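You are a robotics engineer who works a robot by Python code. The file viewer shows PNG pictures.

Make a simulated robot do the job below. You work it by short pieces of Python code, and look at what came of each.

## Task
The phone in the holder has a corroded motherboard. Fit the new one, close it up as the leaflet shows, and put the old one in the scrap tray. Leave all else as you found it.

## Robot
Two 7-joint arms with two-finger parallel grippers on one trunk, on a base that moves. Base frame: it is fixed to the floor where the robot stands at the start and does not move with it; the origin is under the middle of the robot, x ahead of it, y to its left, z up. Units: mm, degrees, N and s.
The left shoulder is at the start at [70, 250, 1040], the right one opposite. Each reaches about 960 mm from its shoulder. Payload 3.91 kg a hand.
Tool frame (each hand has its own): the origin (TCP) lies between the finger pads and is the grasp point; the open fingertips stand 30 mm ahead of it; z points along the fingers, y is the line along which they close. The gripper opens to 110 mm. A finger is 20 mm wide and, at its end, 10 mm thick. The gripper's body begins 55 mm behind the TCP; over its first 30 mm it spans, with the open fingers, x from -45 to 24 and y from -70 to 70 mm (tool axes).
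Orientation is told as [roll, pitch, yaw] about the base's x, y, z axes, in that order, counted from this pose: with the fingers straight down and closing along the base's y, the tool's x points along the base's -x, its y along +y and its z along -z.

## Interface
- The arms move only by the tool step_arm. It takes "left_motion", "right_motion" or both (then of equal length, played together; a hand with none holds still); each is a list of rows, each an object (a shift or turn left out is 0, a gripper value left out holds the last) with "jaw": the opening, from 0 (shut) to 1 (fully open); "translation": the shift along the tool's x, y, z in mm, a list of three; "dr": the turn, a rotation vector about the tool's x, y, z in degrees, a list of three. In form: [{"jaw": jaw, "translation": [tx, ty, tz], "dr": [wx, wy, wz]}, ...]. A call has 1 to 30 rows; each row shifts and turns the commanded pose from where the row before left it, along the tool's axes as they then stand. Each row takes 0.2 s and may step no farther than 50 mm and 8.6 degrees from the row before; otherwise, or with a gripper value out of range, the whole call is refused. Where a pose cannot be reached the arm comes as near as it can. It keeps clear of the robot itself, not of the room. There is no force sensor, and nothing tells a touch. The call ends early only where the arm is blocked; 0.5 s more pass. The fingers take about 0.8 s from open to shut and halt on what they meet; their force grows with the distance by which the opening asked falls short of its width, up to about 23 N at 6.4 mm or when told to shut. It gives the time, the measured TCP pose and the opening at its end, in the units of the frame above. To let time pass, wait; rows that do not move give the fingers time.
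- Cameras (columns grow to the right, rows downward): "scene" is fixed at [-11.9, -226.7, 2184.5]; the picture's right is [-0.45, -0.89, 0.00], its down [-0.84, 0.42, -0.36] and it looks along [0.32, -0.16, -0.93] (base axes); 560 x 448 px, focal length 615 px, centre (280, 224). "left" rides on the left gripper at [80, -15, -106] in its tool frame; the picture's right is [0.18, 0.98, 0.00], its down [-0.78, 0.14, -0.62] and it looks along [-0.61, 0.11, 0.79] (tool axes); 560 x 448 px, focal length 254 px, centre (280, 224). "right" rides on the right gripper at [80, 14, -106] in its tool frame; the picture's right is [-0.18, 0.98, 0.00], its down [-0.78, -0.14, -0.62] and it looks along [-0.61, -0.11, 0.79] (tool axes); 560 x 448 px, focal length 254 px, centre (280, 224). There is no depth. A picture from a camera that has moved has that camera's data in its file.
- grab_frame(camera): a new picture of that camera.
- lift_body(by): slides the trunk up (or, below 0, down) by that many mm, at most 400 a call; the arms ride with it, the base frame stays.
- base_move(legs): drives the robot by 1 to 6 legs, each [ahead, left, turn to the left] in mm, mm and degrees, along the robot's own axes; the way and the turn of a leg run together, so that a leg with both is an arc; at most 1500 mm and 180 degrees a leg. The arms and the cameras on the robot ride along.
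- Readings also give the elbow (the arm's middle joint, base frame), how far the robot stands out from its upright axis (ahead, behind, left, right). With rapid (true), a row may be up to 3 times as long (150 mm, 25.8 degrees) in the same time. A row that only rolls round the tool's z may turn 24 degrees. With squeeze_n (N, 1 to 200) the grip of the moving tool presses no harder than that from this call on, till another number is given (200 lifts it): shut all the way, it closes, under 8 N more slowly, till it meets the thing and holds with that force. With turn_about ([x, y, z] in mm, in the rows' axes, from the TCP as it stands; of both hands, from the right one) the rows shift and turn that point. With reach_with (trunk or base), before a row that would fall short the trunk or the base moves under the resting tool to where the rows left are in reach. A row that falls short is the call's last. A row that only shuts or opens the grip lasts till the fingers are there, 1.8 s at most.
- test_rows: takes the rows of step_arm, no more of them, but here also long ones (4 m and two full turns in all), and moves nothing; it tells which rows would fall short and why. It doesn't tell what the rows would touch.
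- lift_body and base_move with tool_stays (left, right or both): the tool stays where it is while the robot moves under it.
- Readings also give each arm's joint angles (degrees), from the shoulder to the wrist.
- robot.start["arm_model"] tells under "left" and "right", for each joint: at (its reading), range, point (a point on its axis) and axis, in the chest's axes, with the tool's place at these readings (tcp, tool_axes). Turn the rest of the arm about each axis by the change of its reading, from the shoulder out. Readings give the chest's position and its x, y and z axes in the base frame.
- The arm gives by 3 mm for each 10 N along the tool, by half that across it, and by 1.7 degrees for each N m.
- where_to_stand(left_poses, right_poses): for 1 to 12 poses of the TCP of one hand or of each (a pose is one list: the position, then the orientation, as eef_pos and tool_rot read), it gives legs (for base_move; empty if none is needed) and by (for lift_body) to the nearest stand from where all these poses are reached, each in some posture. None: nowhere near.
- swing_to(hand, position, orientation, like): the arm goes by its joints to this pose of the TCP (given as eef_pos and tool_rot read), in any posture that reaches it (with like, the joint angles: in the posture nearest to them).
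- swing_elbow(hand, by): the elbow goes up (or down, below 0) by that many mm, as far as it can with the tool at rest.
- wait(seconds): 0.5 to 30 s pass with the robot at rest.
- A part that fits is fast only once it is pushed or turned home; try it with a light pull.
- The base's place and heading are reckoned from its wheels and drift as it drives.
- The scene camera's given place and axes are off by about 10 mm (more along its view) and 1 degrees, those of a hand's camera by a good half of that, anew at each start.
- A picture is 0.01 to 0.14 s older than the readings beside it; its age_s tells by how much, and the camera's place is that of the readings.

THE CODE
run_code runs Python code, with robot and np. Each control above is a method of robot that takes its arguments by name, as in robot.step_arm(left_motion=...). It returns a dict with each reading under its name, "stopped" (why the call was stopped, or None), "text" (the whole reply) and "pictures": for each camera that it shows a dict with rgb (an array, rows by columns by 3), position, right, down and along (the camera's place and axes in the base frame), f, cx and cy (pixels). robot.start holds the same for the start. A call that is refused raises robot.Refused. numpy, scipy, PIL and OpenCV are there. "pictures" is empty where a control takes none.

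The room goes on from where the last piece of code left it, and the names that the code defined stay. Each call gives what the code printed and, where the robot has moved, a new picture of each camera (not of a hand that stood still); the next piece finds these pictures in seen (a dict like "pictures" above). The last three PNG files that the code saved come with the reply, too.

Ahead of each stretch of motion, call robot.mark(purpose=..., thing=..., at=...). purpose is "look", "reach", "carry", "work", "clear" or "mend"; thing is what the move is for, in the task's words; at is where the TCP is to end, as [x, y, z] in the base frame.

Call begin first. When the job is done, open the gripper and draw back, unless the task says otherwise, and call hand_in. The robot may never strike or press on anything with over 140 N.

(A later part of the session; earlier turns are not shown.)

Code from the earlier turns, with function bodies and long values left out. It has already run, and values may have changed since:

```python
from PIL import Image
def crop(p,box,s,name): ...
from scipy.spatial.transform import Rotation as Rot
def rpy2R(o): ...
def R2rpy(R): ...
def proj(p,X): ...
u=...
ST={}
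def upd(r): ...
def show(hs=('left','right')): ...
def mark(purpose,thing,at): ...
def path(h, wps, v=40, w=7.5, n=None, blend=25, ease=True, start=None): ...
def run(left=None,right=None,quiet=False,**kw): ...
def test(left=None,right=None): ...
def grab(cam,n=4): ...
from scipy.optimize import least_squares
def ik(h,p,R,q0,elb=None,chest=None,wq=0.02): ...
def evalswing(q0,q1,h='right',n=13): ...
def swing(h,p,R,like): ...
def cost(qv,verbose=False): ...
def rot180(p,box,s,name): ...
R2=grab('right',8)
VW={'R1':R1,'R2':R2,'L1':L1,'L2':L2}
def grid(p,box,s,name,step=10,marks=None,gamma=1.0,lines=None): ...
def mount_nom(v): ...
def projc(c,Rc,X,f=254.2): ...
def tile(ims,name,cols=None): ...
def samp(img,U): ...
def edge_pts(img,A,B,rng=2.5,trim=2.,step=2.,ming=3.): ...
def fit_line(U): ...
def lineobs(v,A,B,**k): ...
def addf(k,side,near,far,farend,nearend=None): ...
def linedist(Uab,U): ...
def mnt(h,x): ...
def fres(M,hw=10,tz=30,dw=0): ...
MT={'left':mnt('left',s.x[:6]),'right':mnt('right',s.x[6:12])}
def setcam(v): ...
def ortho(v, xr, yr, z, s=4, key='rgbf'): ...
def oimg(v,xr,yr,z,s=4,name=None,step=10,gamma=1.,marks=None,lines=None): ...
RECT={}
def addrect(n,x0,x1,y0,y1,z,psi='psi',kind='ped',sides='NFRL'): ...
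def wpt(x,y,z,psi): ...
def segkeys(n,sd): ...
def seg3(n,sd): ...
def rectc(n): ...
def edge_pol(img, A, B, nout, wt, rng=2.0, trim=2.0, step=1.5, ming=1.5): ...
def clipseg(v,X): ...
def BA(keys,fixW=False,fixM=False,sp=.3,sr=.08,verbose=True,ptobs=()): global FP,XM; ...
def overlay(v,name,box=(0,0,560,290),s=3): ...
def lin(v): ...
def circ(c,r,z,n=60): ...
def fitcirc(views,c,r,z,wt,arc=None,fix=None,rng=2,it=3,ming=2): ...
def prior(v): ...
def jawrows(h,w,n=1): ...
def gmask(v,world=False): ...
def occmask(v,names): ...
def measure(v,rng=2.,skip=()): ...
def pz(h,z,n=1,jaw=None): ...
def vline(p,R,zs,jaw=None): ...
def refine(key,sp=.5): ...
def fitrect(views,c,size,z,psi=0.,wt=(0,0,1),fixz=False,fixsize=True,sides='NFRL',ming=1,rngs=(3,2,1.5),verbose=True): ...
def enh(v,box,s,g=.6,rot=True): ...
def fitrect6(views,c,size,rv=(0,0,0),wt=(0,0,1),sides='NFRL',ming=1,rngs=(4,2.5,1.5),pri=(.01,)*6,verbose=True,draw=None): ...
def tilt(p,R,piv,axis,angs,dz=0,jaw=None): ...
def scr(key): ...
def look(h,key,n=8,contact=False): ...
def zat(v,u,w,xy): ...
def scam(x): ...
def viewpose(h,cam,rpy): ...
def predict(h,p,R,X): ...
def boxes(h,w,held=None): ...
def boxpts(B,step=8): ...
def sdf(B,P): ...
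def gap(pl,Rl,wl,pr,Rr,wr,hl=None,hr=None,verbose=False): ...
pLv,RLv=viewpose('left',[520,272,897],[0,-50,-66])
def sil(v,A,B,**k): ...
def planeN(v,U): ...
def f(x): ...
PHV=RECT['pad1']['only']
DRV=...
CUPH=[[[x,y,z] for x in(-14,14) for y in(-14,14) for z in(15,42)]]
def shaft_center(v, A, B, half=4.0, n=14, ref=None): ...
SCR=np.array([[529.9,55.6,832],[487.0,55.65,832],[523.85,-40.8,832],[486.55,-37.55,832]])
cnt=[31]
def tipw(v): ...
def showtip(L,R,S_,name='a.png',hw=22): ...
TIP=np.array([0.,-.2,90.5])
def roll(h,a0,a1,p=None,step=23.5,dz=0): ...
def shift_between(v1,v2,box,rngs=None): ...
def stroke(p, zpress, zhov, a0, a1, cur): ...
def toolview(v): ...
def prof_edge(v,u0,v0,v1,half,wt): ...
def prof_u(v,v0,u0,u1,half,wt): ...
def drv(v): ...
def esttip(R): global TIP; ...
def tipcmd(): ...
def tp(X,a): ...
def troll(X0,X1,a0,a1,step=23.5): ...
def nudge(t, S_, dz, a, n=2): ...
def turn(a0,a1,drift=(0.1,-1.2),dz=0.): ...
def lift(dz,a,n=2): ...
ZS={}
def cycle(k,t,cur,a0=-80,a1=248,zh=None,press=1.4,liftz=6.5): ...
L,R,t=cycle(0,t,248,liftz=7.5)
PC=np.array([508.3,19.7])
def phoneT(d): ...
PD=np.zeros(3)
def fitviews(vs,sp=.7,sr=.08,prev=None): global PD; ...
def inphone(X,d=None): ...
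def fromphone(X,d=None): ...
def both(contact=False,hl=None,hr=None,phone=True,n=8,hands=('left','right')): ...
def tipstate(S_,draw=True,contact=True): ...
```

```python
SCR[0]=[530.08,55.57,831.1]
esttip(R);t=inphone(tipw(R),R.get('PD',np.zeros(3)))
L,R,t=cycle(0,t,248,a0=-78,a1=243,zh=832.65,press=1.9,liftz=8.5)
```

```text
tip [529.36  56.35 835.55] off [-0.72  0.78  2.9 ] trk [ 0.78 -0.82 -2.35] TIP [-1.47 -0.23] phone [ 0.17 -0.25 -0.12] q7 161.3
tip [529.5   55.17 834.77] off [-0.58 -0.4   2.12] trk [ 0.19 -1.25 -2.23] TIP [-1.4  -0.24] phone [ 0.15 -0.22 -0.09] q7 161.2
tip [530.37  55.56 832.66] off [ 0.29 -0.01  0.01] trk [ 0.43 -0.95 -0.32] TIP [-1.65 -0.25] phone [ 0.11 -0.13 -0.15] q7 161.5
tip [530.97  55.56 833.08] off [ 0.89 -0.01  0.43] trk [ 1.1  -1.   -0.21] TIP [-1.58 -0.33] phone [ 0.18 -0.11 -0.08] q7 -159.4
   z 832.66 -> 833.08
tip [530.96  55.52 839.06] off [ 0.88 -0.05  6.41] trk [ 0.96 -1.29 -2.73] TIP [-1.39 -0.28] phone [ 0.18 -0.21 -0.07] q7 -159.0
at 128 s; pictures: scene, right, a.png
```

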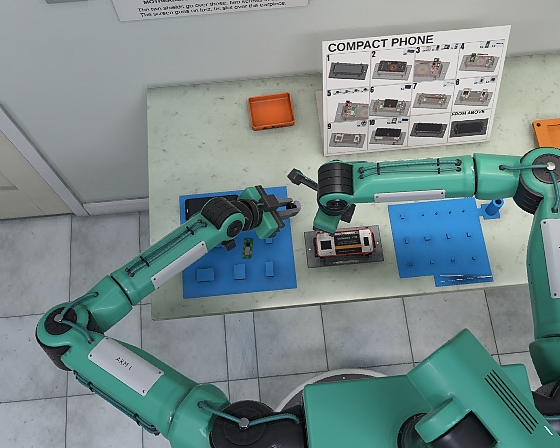

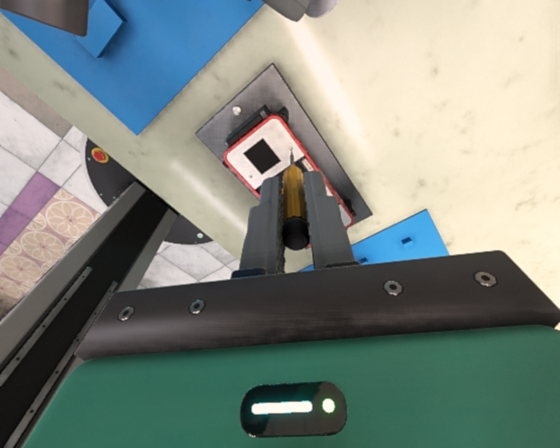

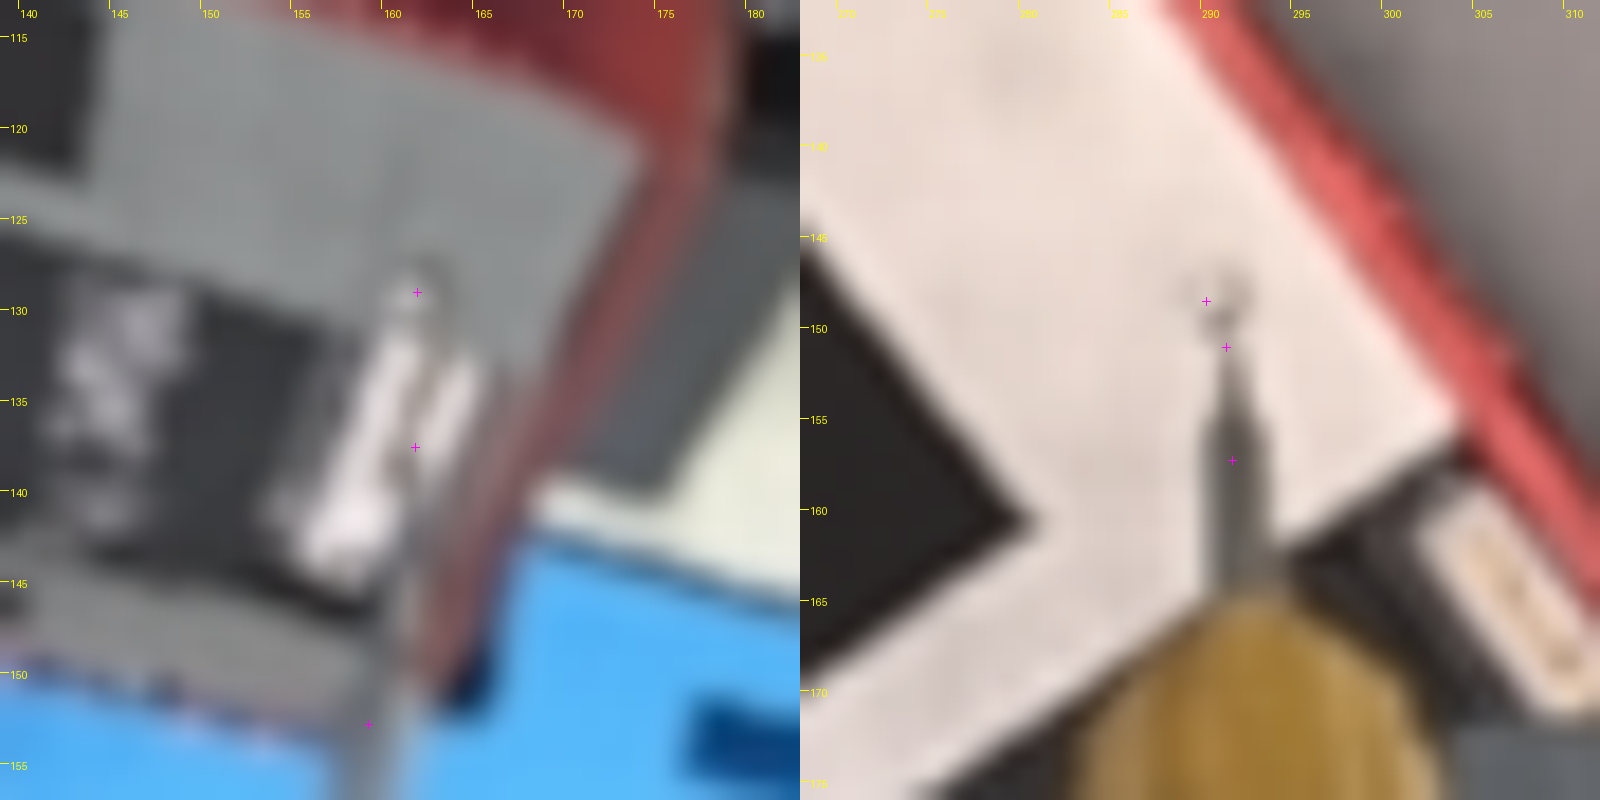

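```python
S_=np.array([530.3,55.5,832.7])
nudge(t,S_,2.,243);L,R,t=tipstate(S_,draw=False,contact=False)
X0=tipcmd();X1=X0+(S_-[0,0,1.0]-t)
run(right=[tp([X1[0],X1[1],z],243) for z in (X0[2]-.5,(X0[2]+X1[2])/2,X1[2])],quiet=True)
L,R,t=tipstate(S_,draw=False);showtip(L,R,fromphone(S_),'b.png')
lift(8,243,3);L,R,t=tipstate(S_,contact=False)
```

```text
tip [530.02  55.54 834.67] off [-0.28  0.04  1.97] trk [ 0.67 -1.2  -2.76] TIP [-1.42 -0.27] phone [ 0.19 -0.21 -0.05] q7 -158.7
tip [530.76  55.44 833.28] off [ 0.46 -0.06  0.58] trk [ 1.19 -1.09 -1.18] TIP [-1.57 -0.26] phone [ 0.19 -0.17 -0.05] q7 -158.9
tip [530.5   56.03 839.99] off [0.2  0.53 7.29] trk [ 0.84 -0.73 -2.47] TIP [-1.38 -0.25] phone [ 0.19 -0.22 -0.08] q7 -158.8
at 130 s; pictures: scene, b.png, a.png
```

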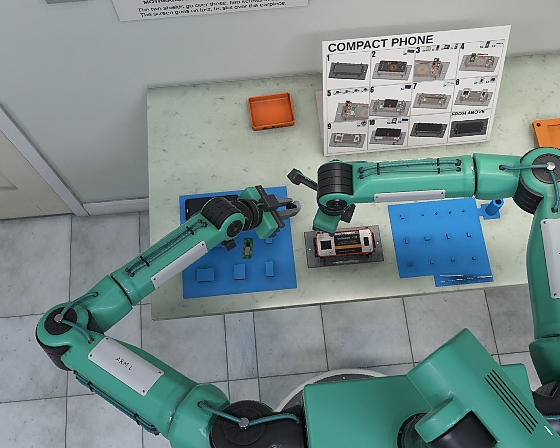

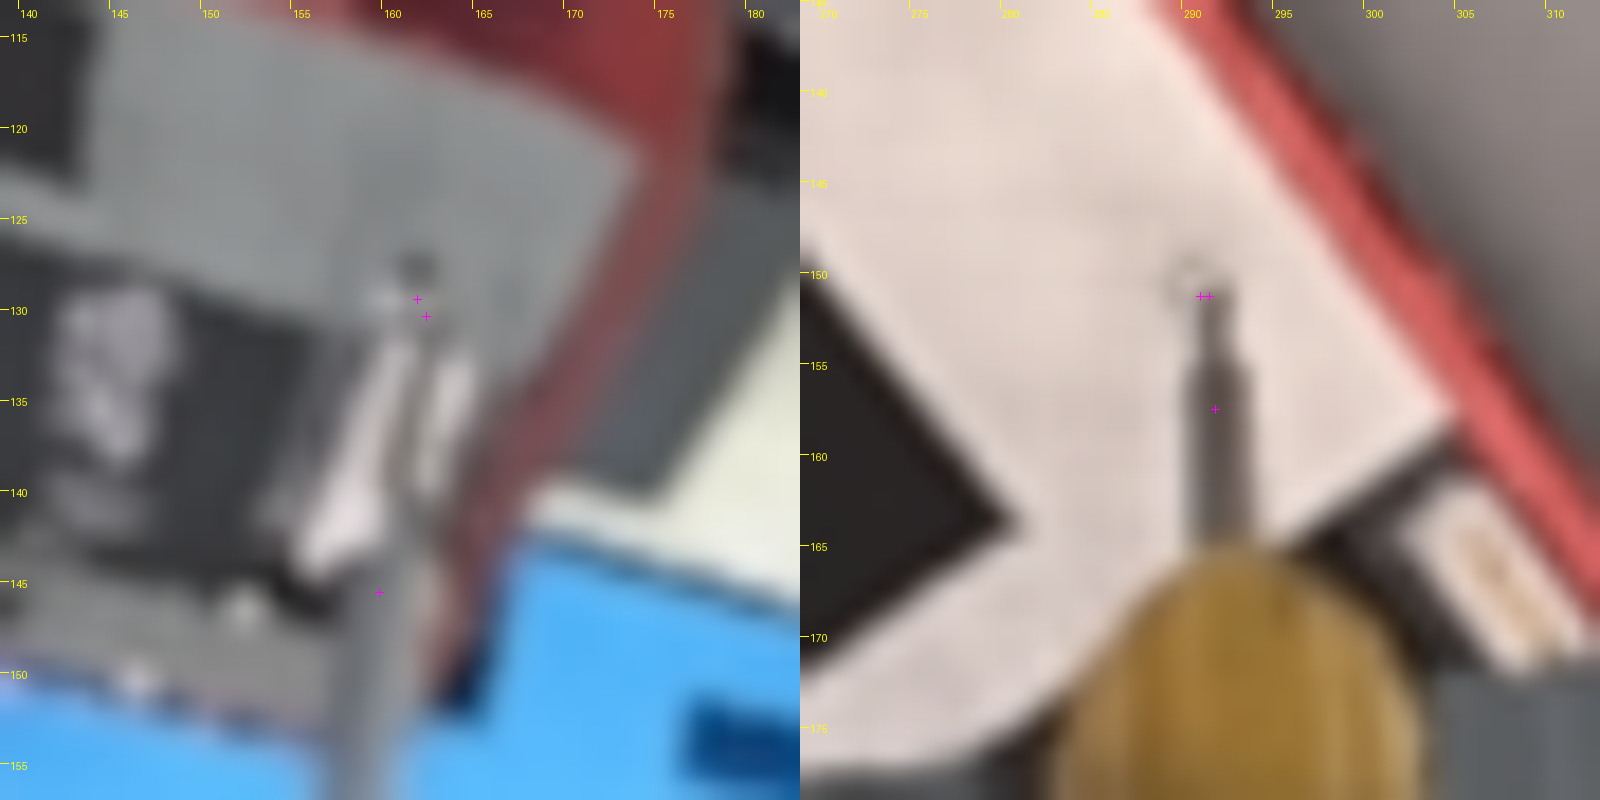

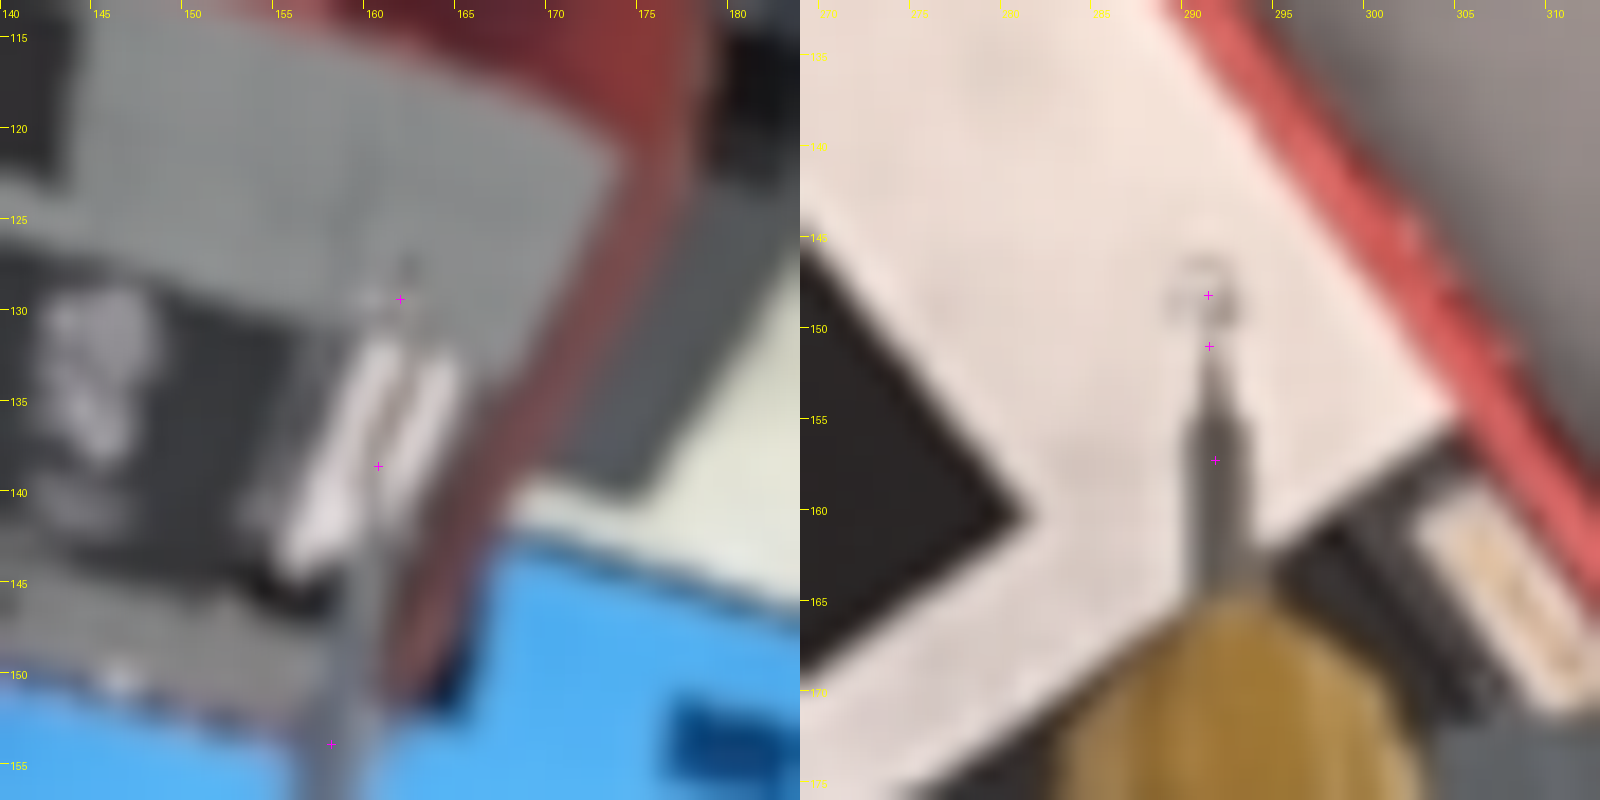

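```python
BIAS=np.array([-.45,0,0])
def engage(S_,t,a,press,tol=.42,tries=3):
    for i in range(tries):
        A=S_+BIAS
        if np.linalg.norm((t-A)[:2])>.8 or t[2]-S_[2]>5:
            nudge(t,A,2.,a);L,R,t=tipstate(S_,draw=False,contact=False)
        X0=tipcmd();X1=X0+(A-[0,0,press]-t)
        run(right=[tp([X1[0],X1[1],z],a) for z in (X0[2]-.4,X0[2]-1.5,(X0[2]-1.5+X1[2])/2,X1[2])],quiet=True)
        L,R,t=tipstate(S_,draw=False)
        if np.linalg.norm((t-S_)[:2])<tol or t[2]<S_[2]+.15 or i==tries-1: return L,R,t
        # slide it over the head into the recess
        X0=tipcmd();d=np.r_[(S_-t)[:2]*1.5,0];run(right=[tp(X0+d+[0,0,press*.6],a),tp(X0+d,a)],quiet=True)
        L,R,t=tipstate(S_,draw=False);return L,R,t
def cycle(k,t,cur,a0=-78,a1=243,zh=None,press=1.9,liftz=8.,sgn=1):
    S_=SCR[k].copy();S_[2]=ZS.get(k,831.1) if zh is None else zh
    X0=tipcmd();Xh=X0+(S_+BIAS+[0,0,2.8]-t)
    if abs(cur-a0)>1:
        run(right=troll(X0,Xh,cur,a0),quiet=True);L,R,t=tipstate(S_,draw=False,contact=False)
    L,R,t=engage(S_,t,a0,press);t0=t.copy()
    turn(a0,a1,drift=(0,0),dz=.3*np.sign(a1-a0))
    L,R,t=tipstate(S_,draw=False);inr=np.linalg.norm((t-S_)[:2])<.55
    ZS[k]=t[2] if inr else t[2]-.5;print('   z %.2f -> %.2f'%(t0[2],t[2]),'in' if inr else 'OUT')
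    lift(liftz,a1);return tipstate(S_,contact=False)
L,R,t=cycle(0,t,243,zh=832.75)
```

```text
tip [529.31  54.88 835.42] off [-0.77 -0.69  2.67] trk [ 0.49 -1.47 -2.6 ] TIP [-1.4  -0.24] phone [ 0.12 -0.26 -0.16] q7 161.9
tip [529.61  55.68 832.84] off [-0.47  0.11  0.09] trk [ 0.44 -1.07 -0.6 ] TIP [-1.62 -0.26] phone [ 0.13 -0.2  -0.14] q7 161.5
tip [530.39  55.7  832.95] off [0.31 0.13 0.2 ] trk [ 1.14 -1.03 -0.8 ] TIP [-1.52 -0.23] phone [ 0.17 -0.14 -0.06] q7 -159.2
   z 832.84 -> 832.95 in
tip [529.02  55.83 839.1 ] off [-1.06  0.26  6.35] trk [-0.31 -1.08 -2.65] TIP [-1.37 -0.26] phone [ 0.13 -0.18 -0.06] q7 -158.6
at 139 s; pictures: scene, a.png
```

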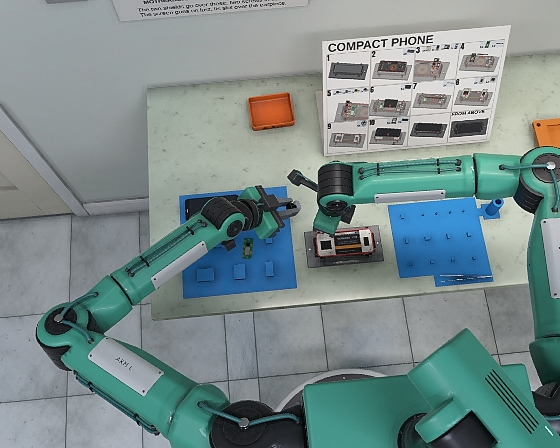

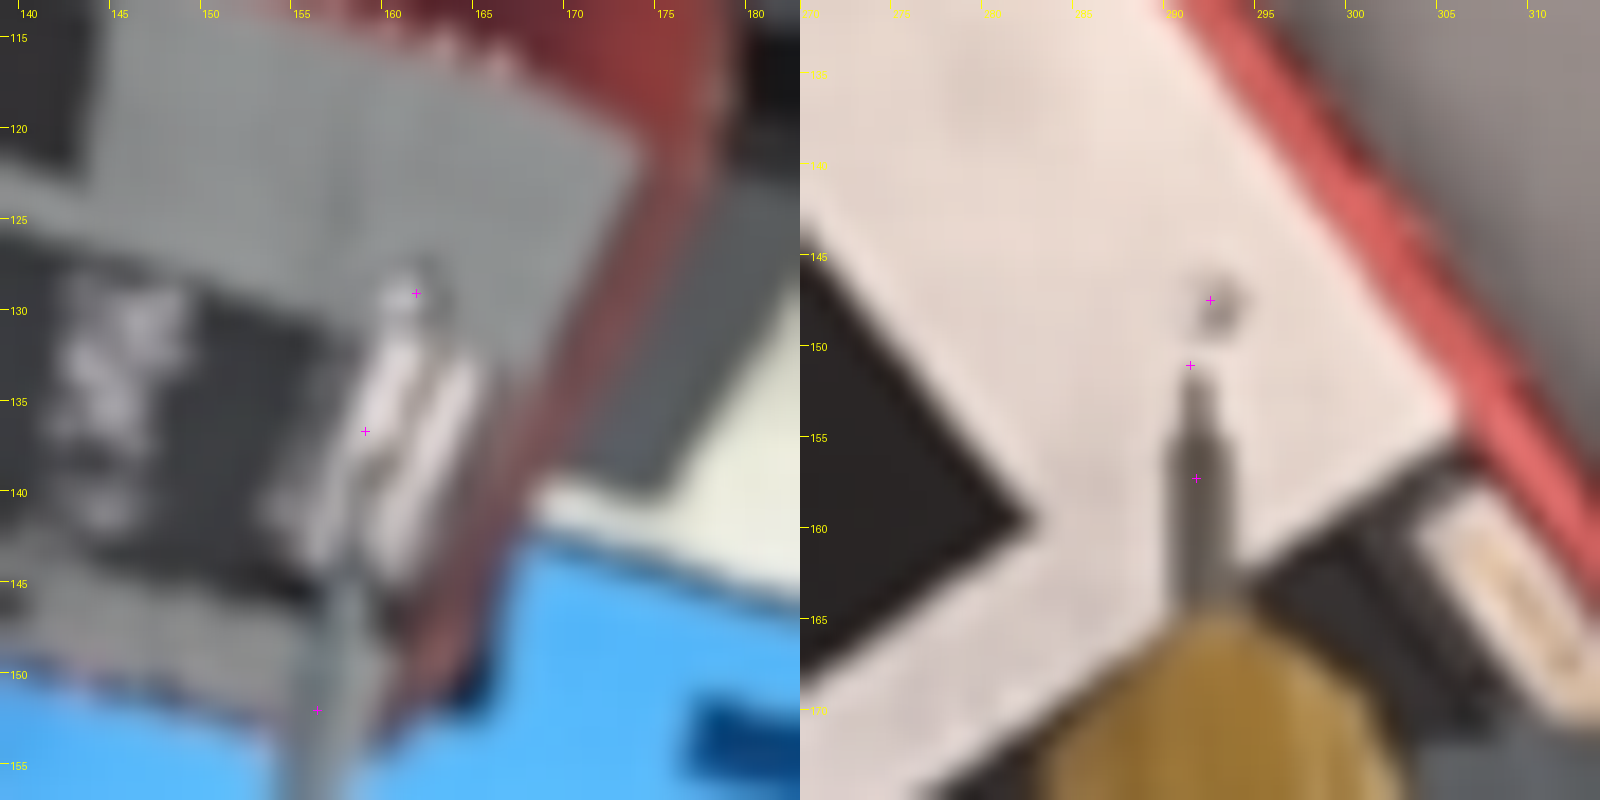

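```python
tile([enh(R2,(308,148,344,186),24,1.),enh(R2,(214,168,246,200),24,1.)],'a.png')
tile([grid(VW[k],(150,116,174,140),17,None,5) for k in ['L31','L36','L38','L43','L48','L53','L58','L%d'%cnt[0]]],'b.png',4)
```

```text
at 139 s; pictures: a.png, b.png
```

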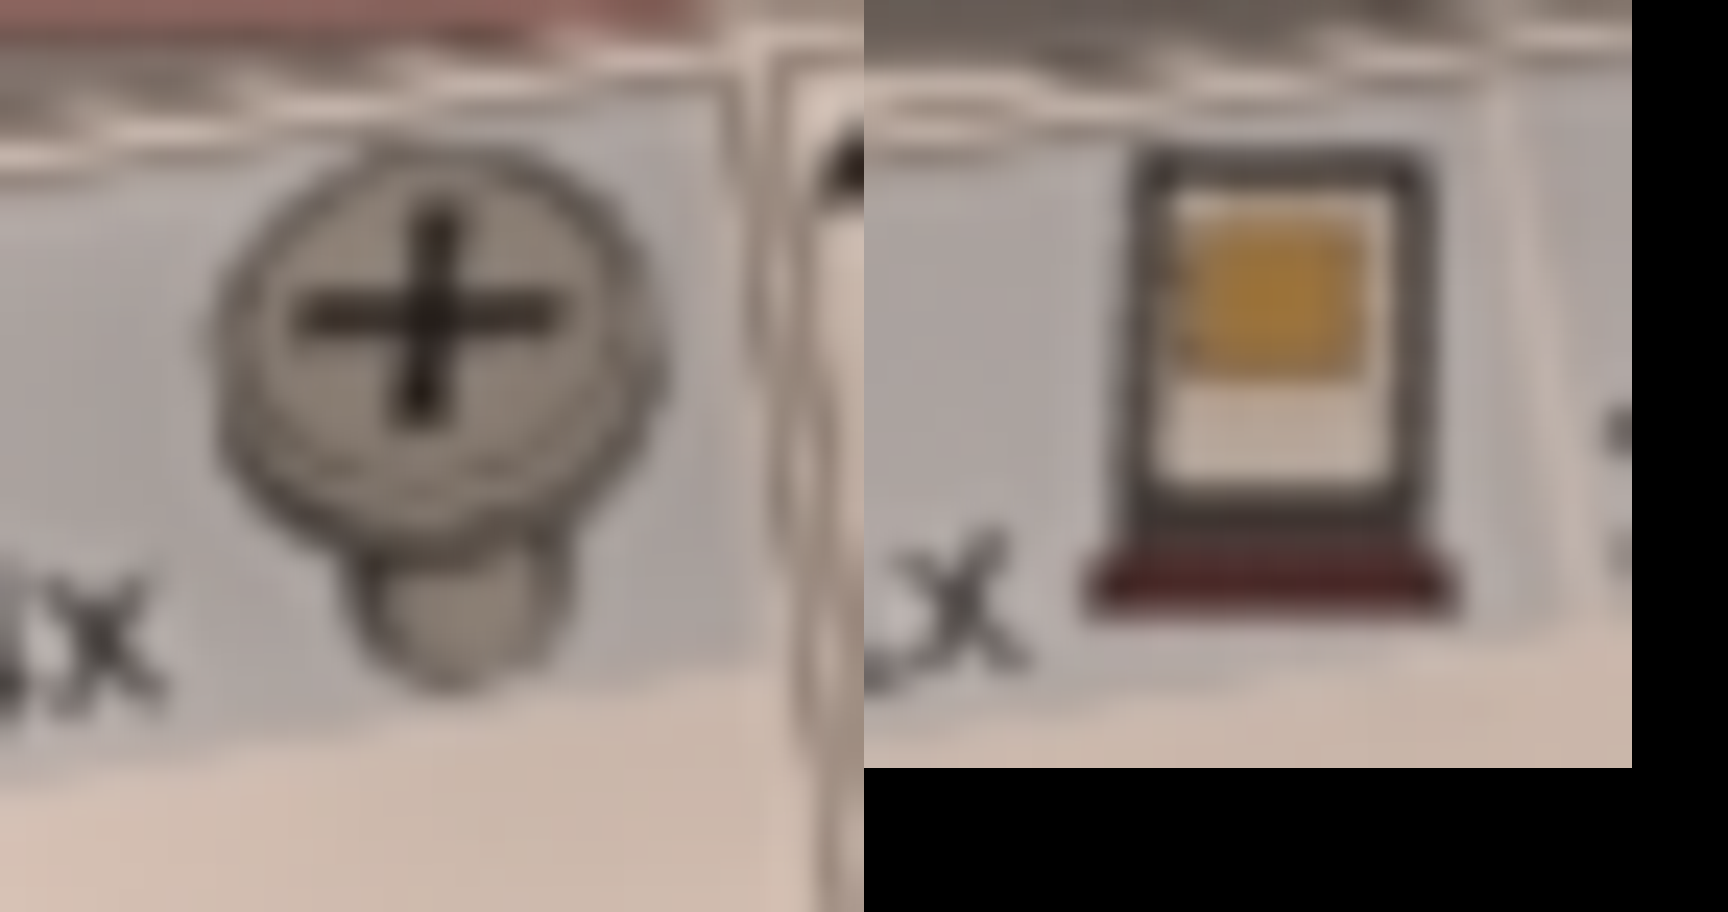

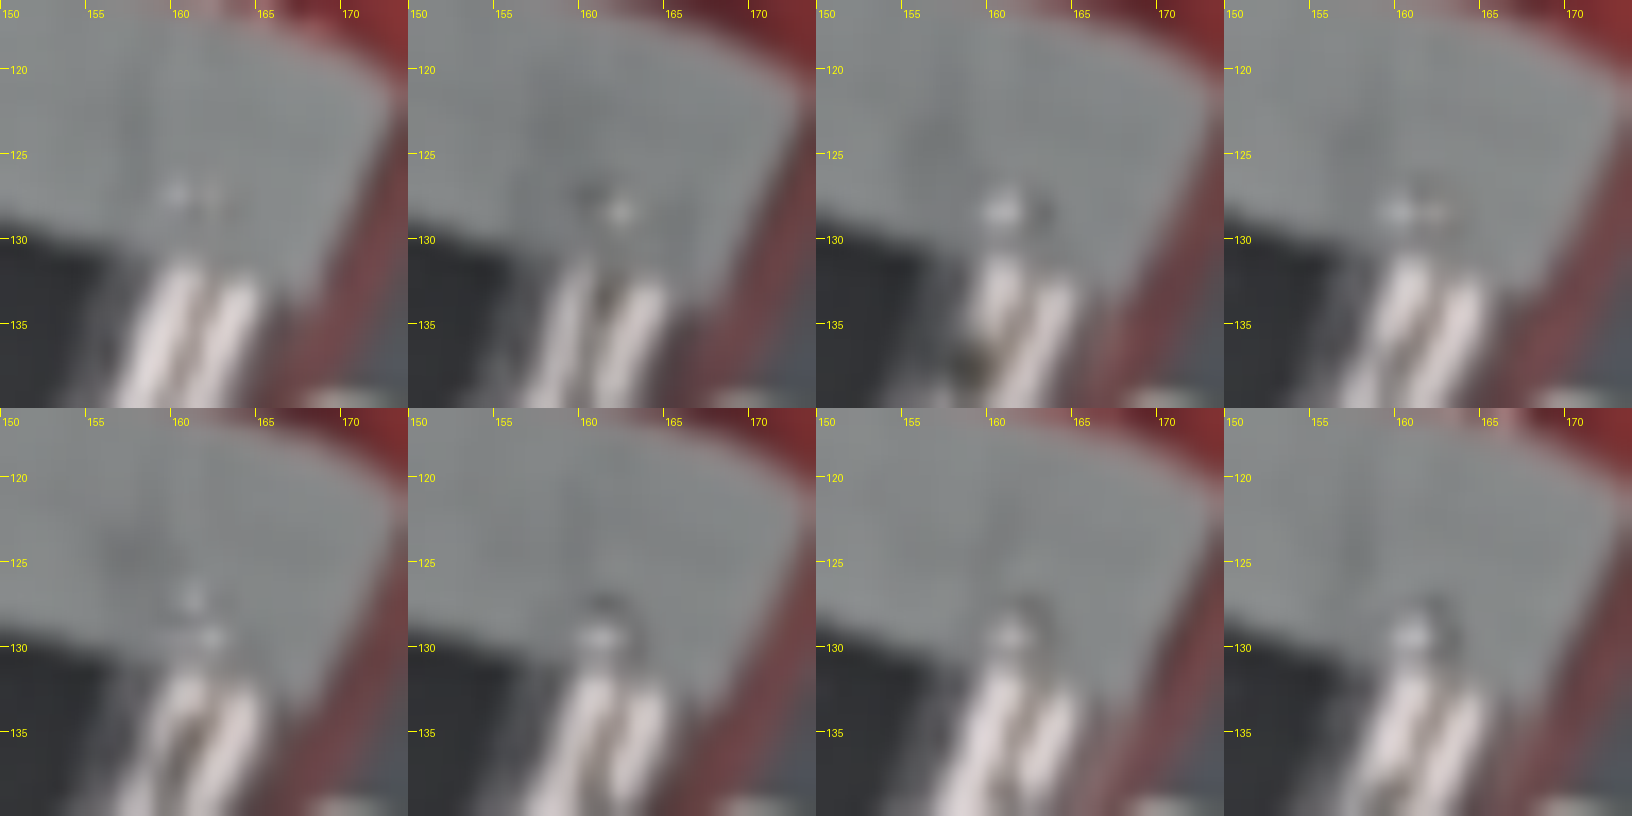

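```python
S_=SCR[0].copy();S_[2]=832.8
X0=tipcmd();Xh=X0+(S_+[-.2,0,2.8]-t)
run(right=troll(X0,Xh,243,-78),quiet=True);L,R,t=tipstate(S_,draw=False,contact=False)
BIAS=np.array([-.25,0,0])
L,R,t=engage(S_,t,-78,2.3)
for a_,b_ in ((-78,2),(2,82),(82,162),(162,242)):
    X0=tipcmd();d=np.r_[(S_-t)[:2],0];d=d*(np.linalg.norm(d)>.25)
    run(right=troll(X0+d,X0+d+[0,0,.07],a_,b_,20),quiet=True);L,R,t=tipstate(S_,draw=False)
showtip(L,R,fromphone(S_),'b.png')
lift(9,242,3);L,R,t=tipstate(S_,contact=False)
```

```text
tip [531.09  55.69 836.55] off [1.01 0.12 3.75] trk [ 0.89 -1.04 -1.7 ] TIP [-1.41 -0.22] phone [ 0.12 -0.25 -0.11] q7 161.9
tip [529.83  55.07 834.42] off [-0.25 -0.5   1.62] trk [ 0.86 -1.44 -2.08] TIP [-1.43 -0.24] phone [ 0.11 -0.19 -0.07] q7 161.8
tip [529.76  54.94 832.35] off [-0.32 -0.63 -0.45] trk [ 0.79 -2.08 -0.23] TIP [-1.49 -0.25] phone [ 0.1  -0.25 -0.12] q7 161.8
tip [528.38  56.14 832.57] off [-1.7   0.57 -0.23] trk [ 0.86 -1.51 -0.07] TIP [ 0.3  -0.02] phone [ 0.15 -0.14  0.03] q7 82.6
tip [529.61  54.87 832.74] off [-0.47 -0.7  -0.06] trk [ 0.49 -1.64  0.02] TIP [ 0.44 -0.01] phone [0.34 0.22 0.22] q7 1.9
tip [529.37  56.12 832.41] off [-0.71  0.55 -0.39] trk [ 1.22 -1.74 -0.37] TIP [-1.1  -0.24] phone [0.29 0.33 0.07] q7 -77.9
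tip [529.88  55.5  832.54] off [-0.2  -0.07 -0.26] trk [ 1.1  -1.68 -0.32] TIP [-1.12 -0.29] phone [0.3  0.45 0.05] q7 -158.1
tip [529.32  55.51 839.49] off [-0.76 -0.06  6.69] trk [ 0.03 -1.91 -2.36] TIP [-1.06 -0.27] phone [-0.04  0.2   0.24] q7 -157.6
at 150 s; pictures: scene, b.png, a.png
```

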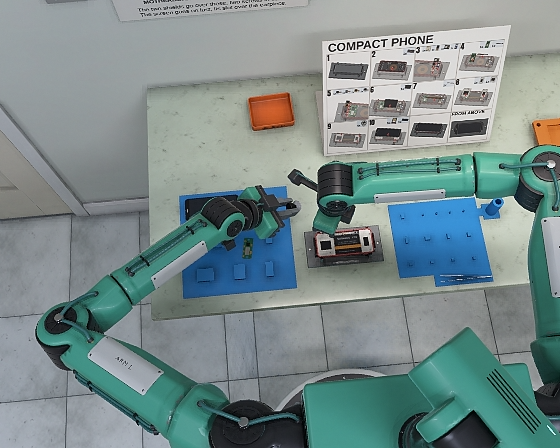

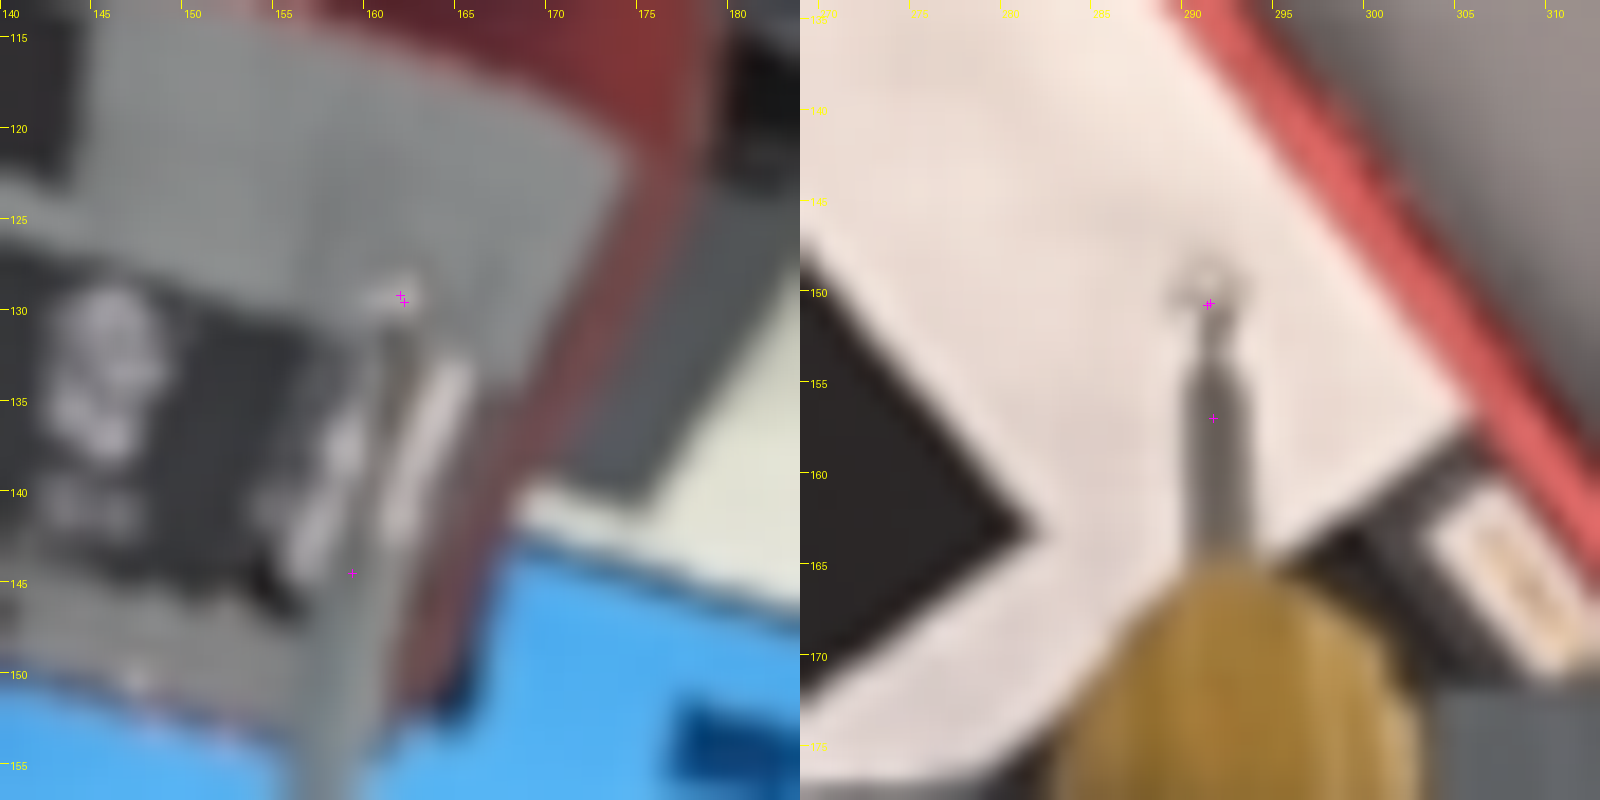

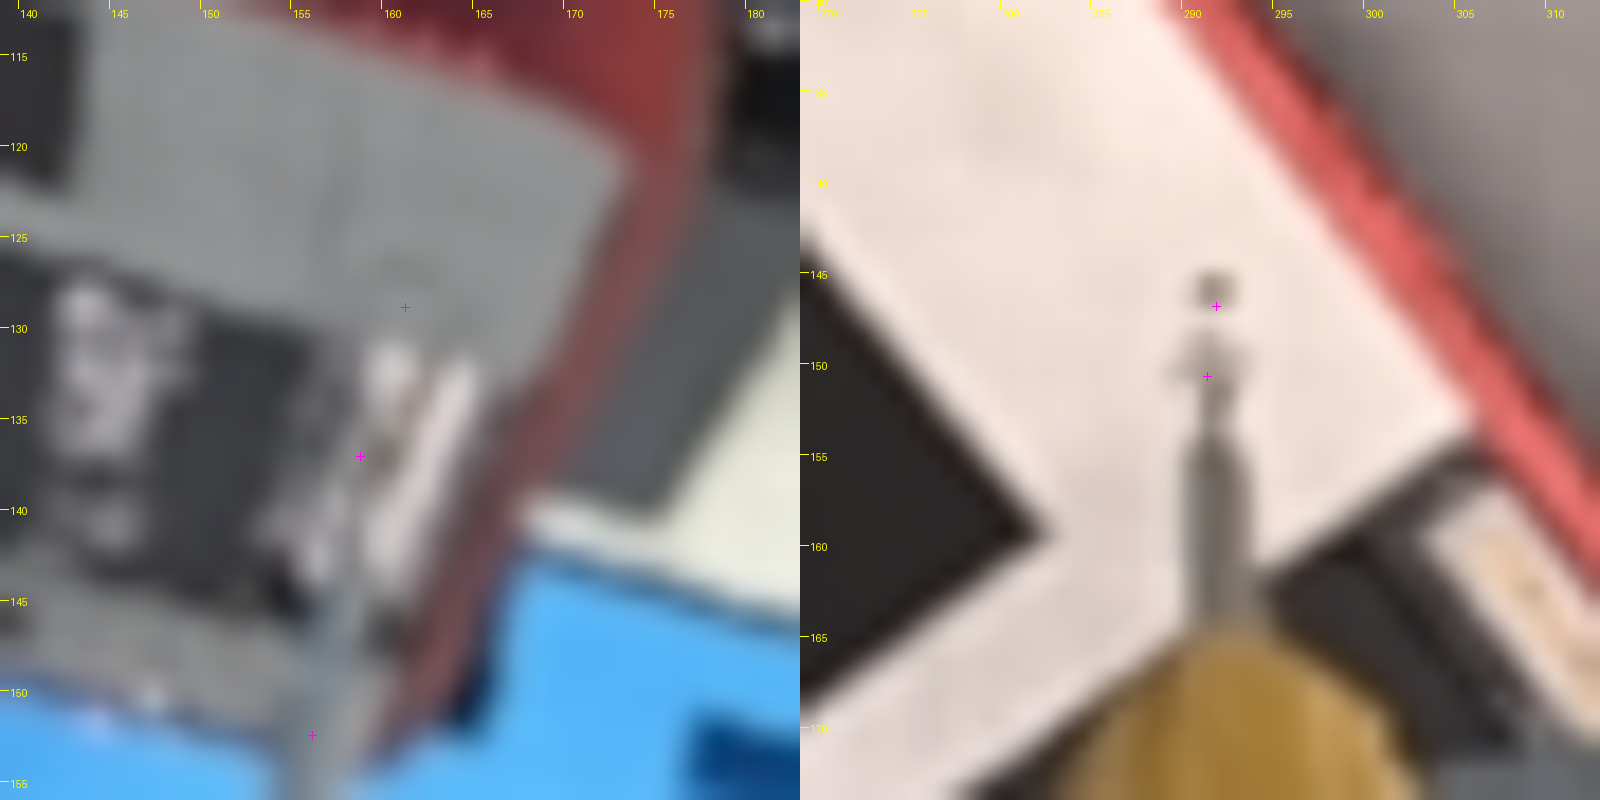

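```python
POST=np.array([[568.5,y,810.] for y in (-180.2,-213.2,-246.2,-279.2)])
TIPK=TIP.copy()
def tpath(wps,a0,v=35,w=8,**k):
    # path of the driver's tip; wps: (tip position, yaw)
    return path('right',[(np.array(X,float)-rpy2R([0,0,a])@TIP,rpy2R([0,0,a])) for X,a in wps],v=v,w=w,**k)
X0=tipcmd()
rows=troll(X0,X0+[0,0,14],242,150)
st=(rows[-1][0],rows[-1][1])
rows+=tpath([(POST[0]+[-5,20,38],60),(POST[0]+[-.5,1.2,13],40)],150,start=st,blend=12)
print(len(rows));test(right=rows)
mark('carry','screw, to its post',POST[0]+[0,0,91])
run(right=rows)
R,=both(hr=DRV,hands=('right',));print(tipw(R),tipw(R)-tipcmd(),len(R['obs']),drv(R))
overlay(R,'b.png');u=proj(R,POST[0]);grid(R,(270,130,314,174),20,'a.png',5,marks=[u,proj(R,tipw(R))])
```

```text
19
every row is in reach
Traceback (most recent call last):
  File "code87", line 13, in <module>
    run(right=rows)
    ~~~^^^^^^^^^^^^
  File "code6", line 63, in run
    r=upd(robot.step_arm(**a,**kw)); LOG.append(r)
          ~~~~~~~~~~~~~~^^^^^^^^^^
Refused: row 1 steps farther than a row can; nothing moved
at 150 s; pictures: scene
```

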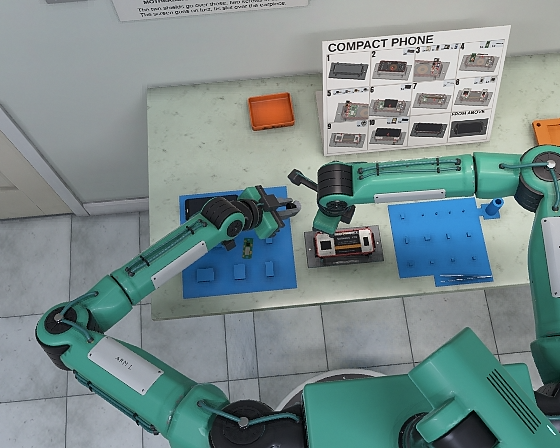

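```python
AP=110
rows=tpath([(X0+[0,0,14],232),(POST[0]+[-5,25,36],AP+16),(POST[0]+[-.5,1.2,13],AP)],242,w=8.3,blend=10)
print(len(rows));test(right=rows)
mark('carry','screw, to its post',POST[0]+[0,0,91])
run(right=rows)
R,=both(hr=DRV,hands=('right',));print(tipw(R),tipw(R)-tipcmd(),len(R['obs']),drv(R))
overlay(R,'b.png');u=proj(R,POST[0]);grid(R,(270,130,314,174),20,'a.png',5,marks=[u,proj(R,tipw(R))])
```

```text
17
every row is in reach
right p [ 567.41 -182.14  911.6 ] rpy [  0.1   0.3 109.8] w 12.8 err [-0.7  -2.06 -1.9 ] [-0.32 -0.01 -0.2 ] q [  88.   41. -102.  104.   85.  -78.  -46.] e [ 381. -497. 1183.]
chest [   5.82    3.53 1201.  ] t 153.6
[ 567.57 -181.4   820.62] [-0.43 -2.4  -2.38] 6 {'capfar': np.float64(250.7599894367557), 'capnear': np.float64(216.13631933598901), 'cone': np.float64(164.9455225962861), 'sh': np.float64(154.3515776784309), 'ushaft': np.float64(291.93731651682623)}
at 154 s; pictures: scene, right, b.png, a.png
```

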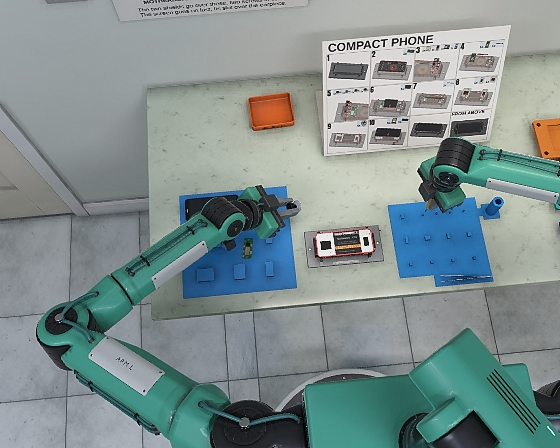

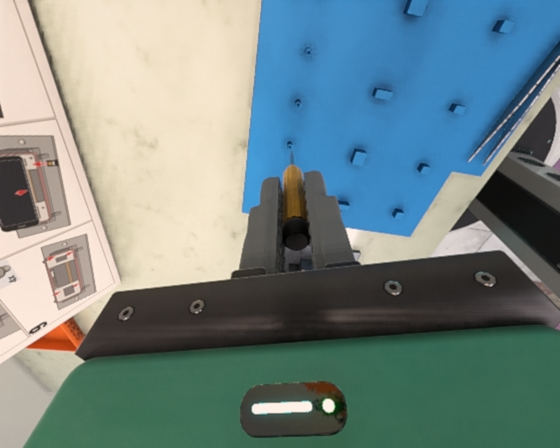

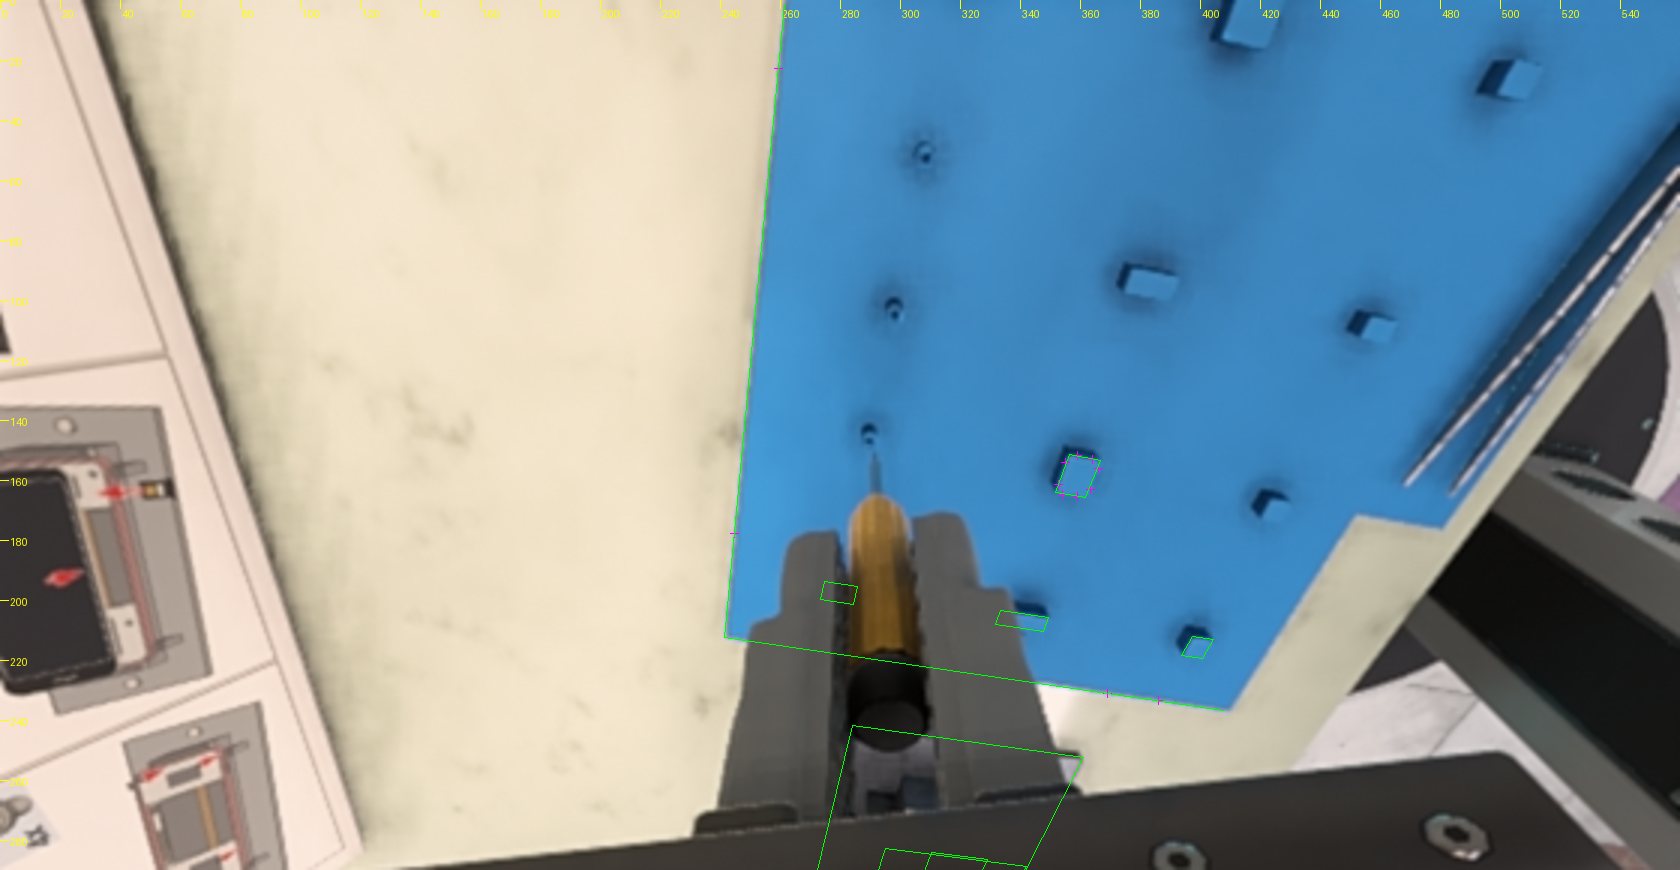

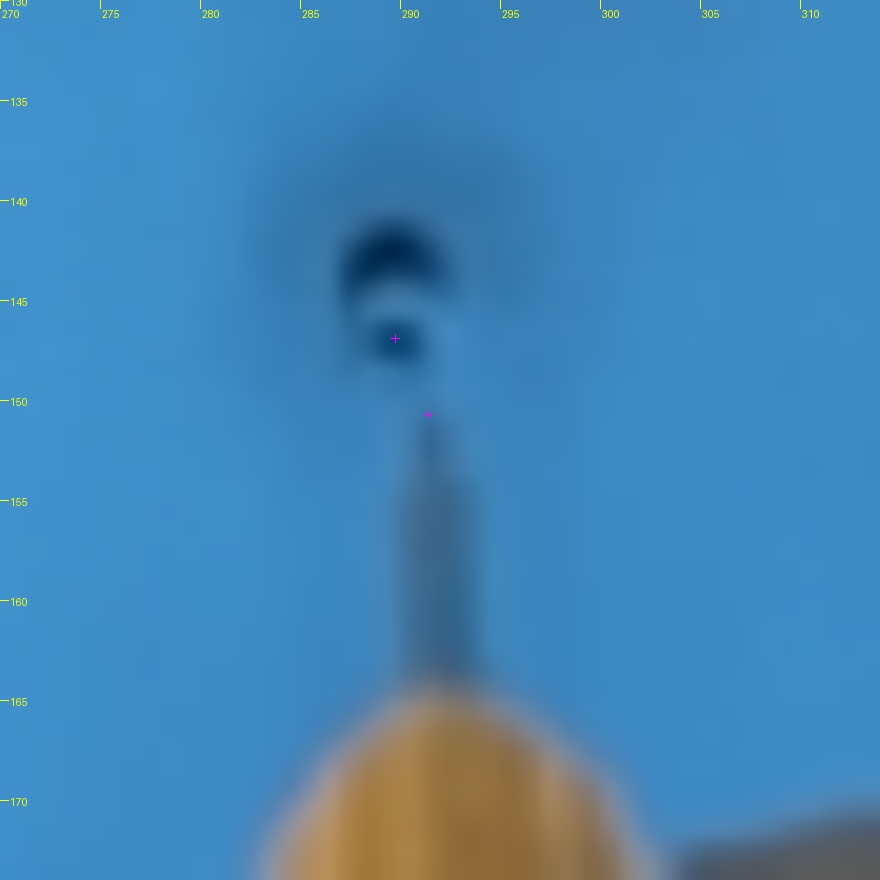

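```python
RP=R;R=look('right','RP2',24);Lx=look('left','LP2',16);Sx=grab('scene',12)
a=R['rgbf'][138:166,278:306];ims=[]
for ch in range(3):
    b=a[...,ch];b=(b-b.min())/(b.max()-b.min())*255;ims.append(Image.fromarray(b.astype(np.uint8)).convert('RGB').resize((560,560),Image.NEAREST))
tile(ims,'a.png')
tile([grid(v,(50,70,220,180),5,None,10) for v in (VW['L%d'%(cnt[0]-1)],Lx)],'b.png')
crop(Sx,(295,195,500,290),8,'c.png')
```

```text
at 154 s; pictures: a.png, b.png, c.png
```

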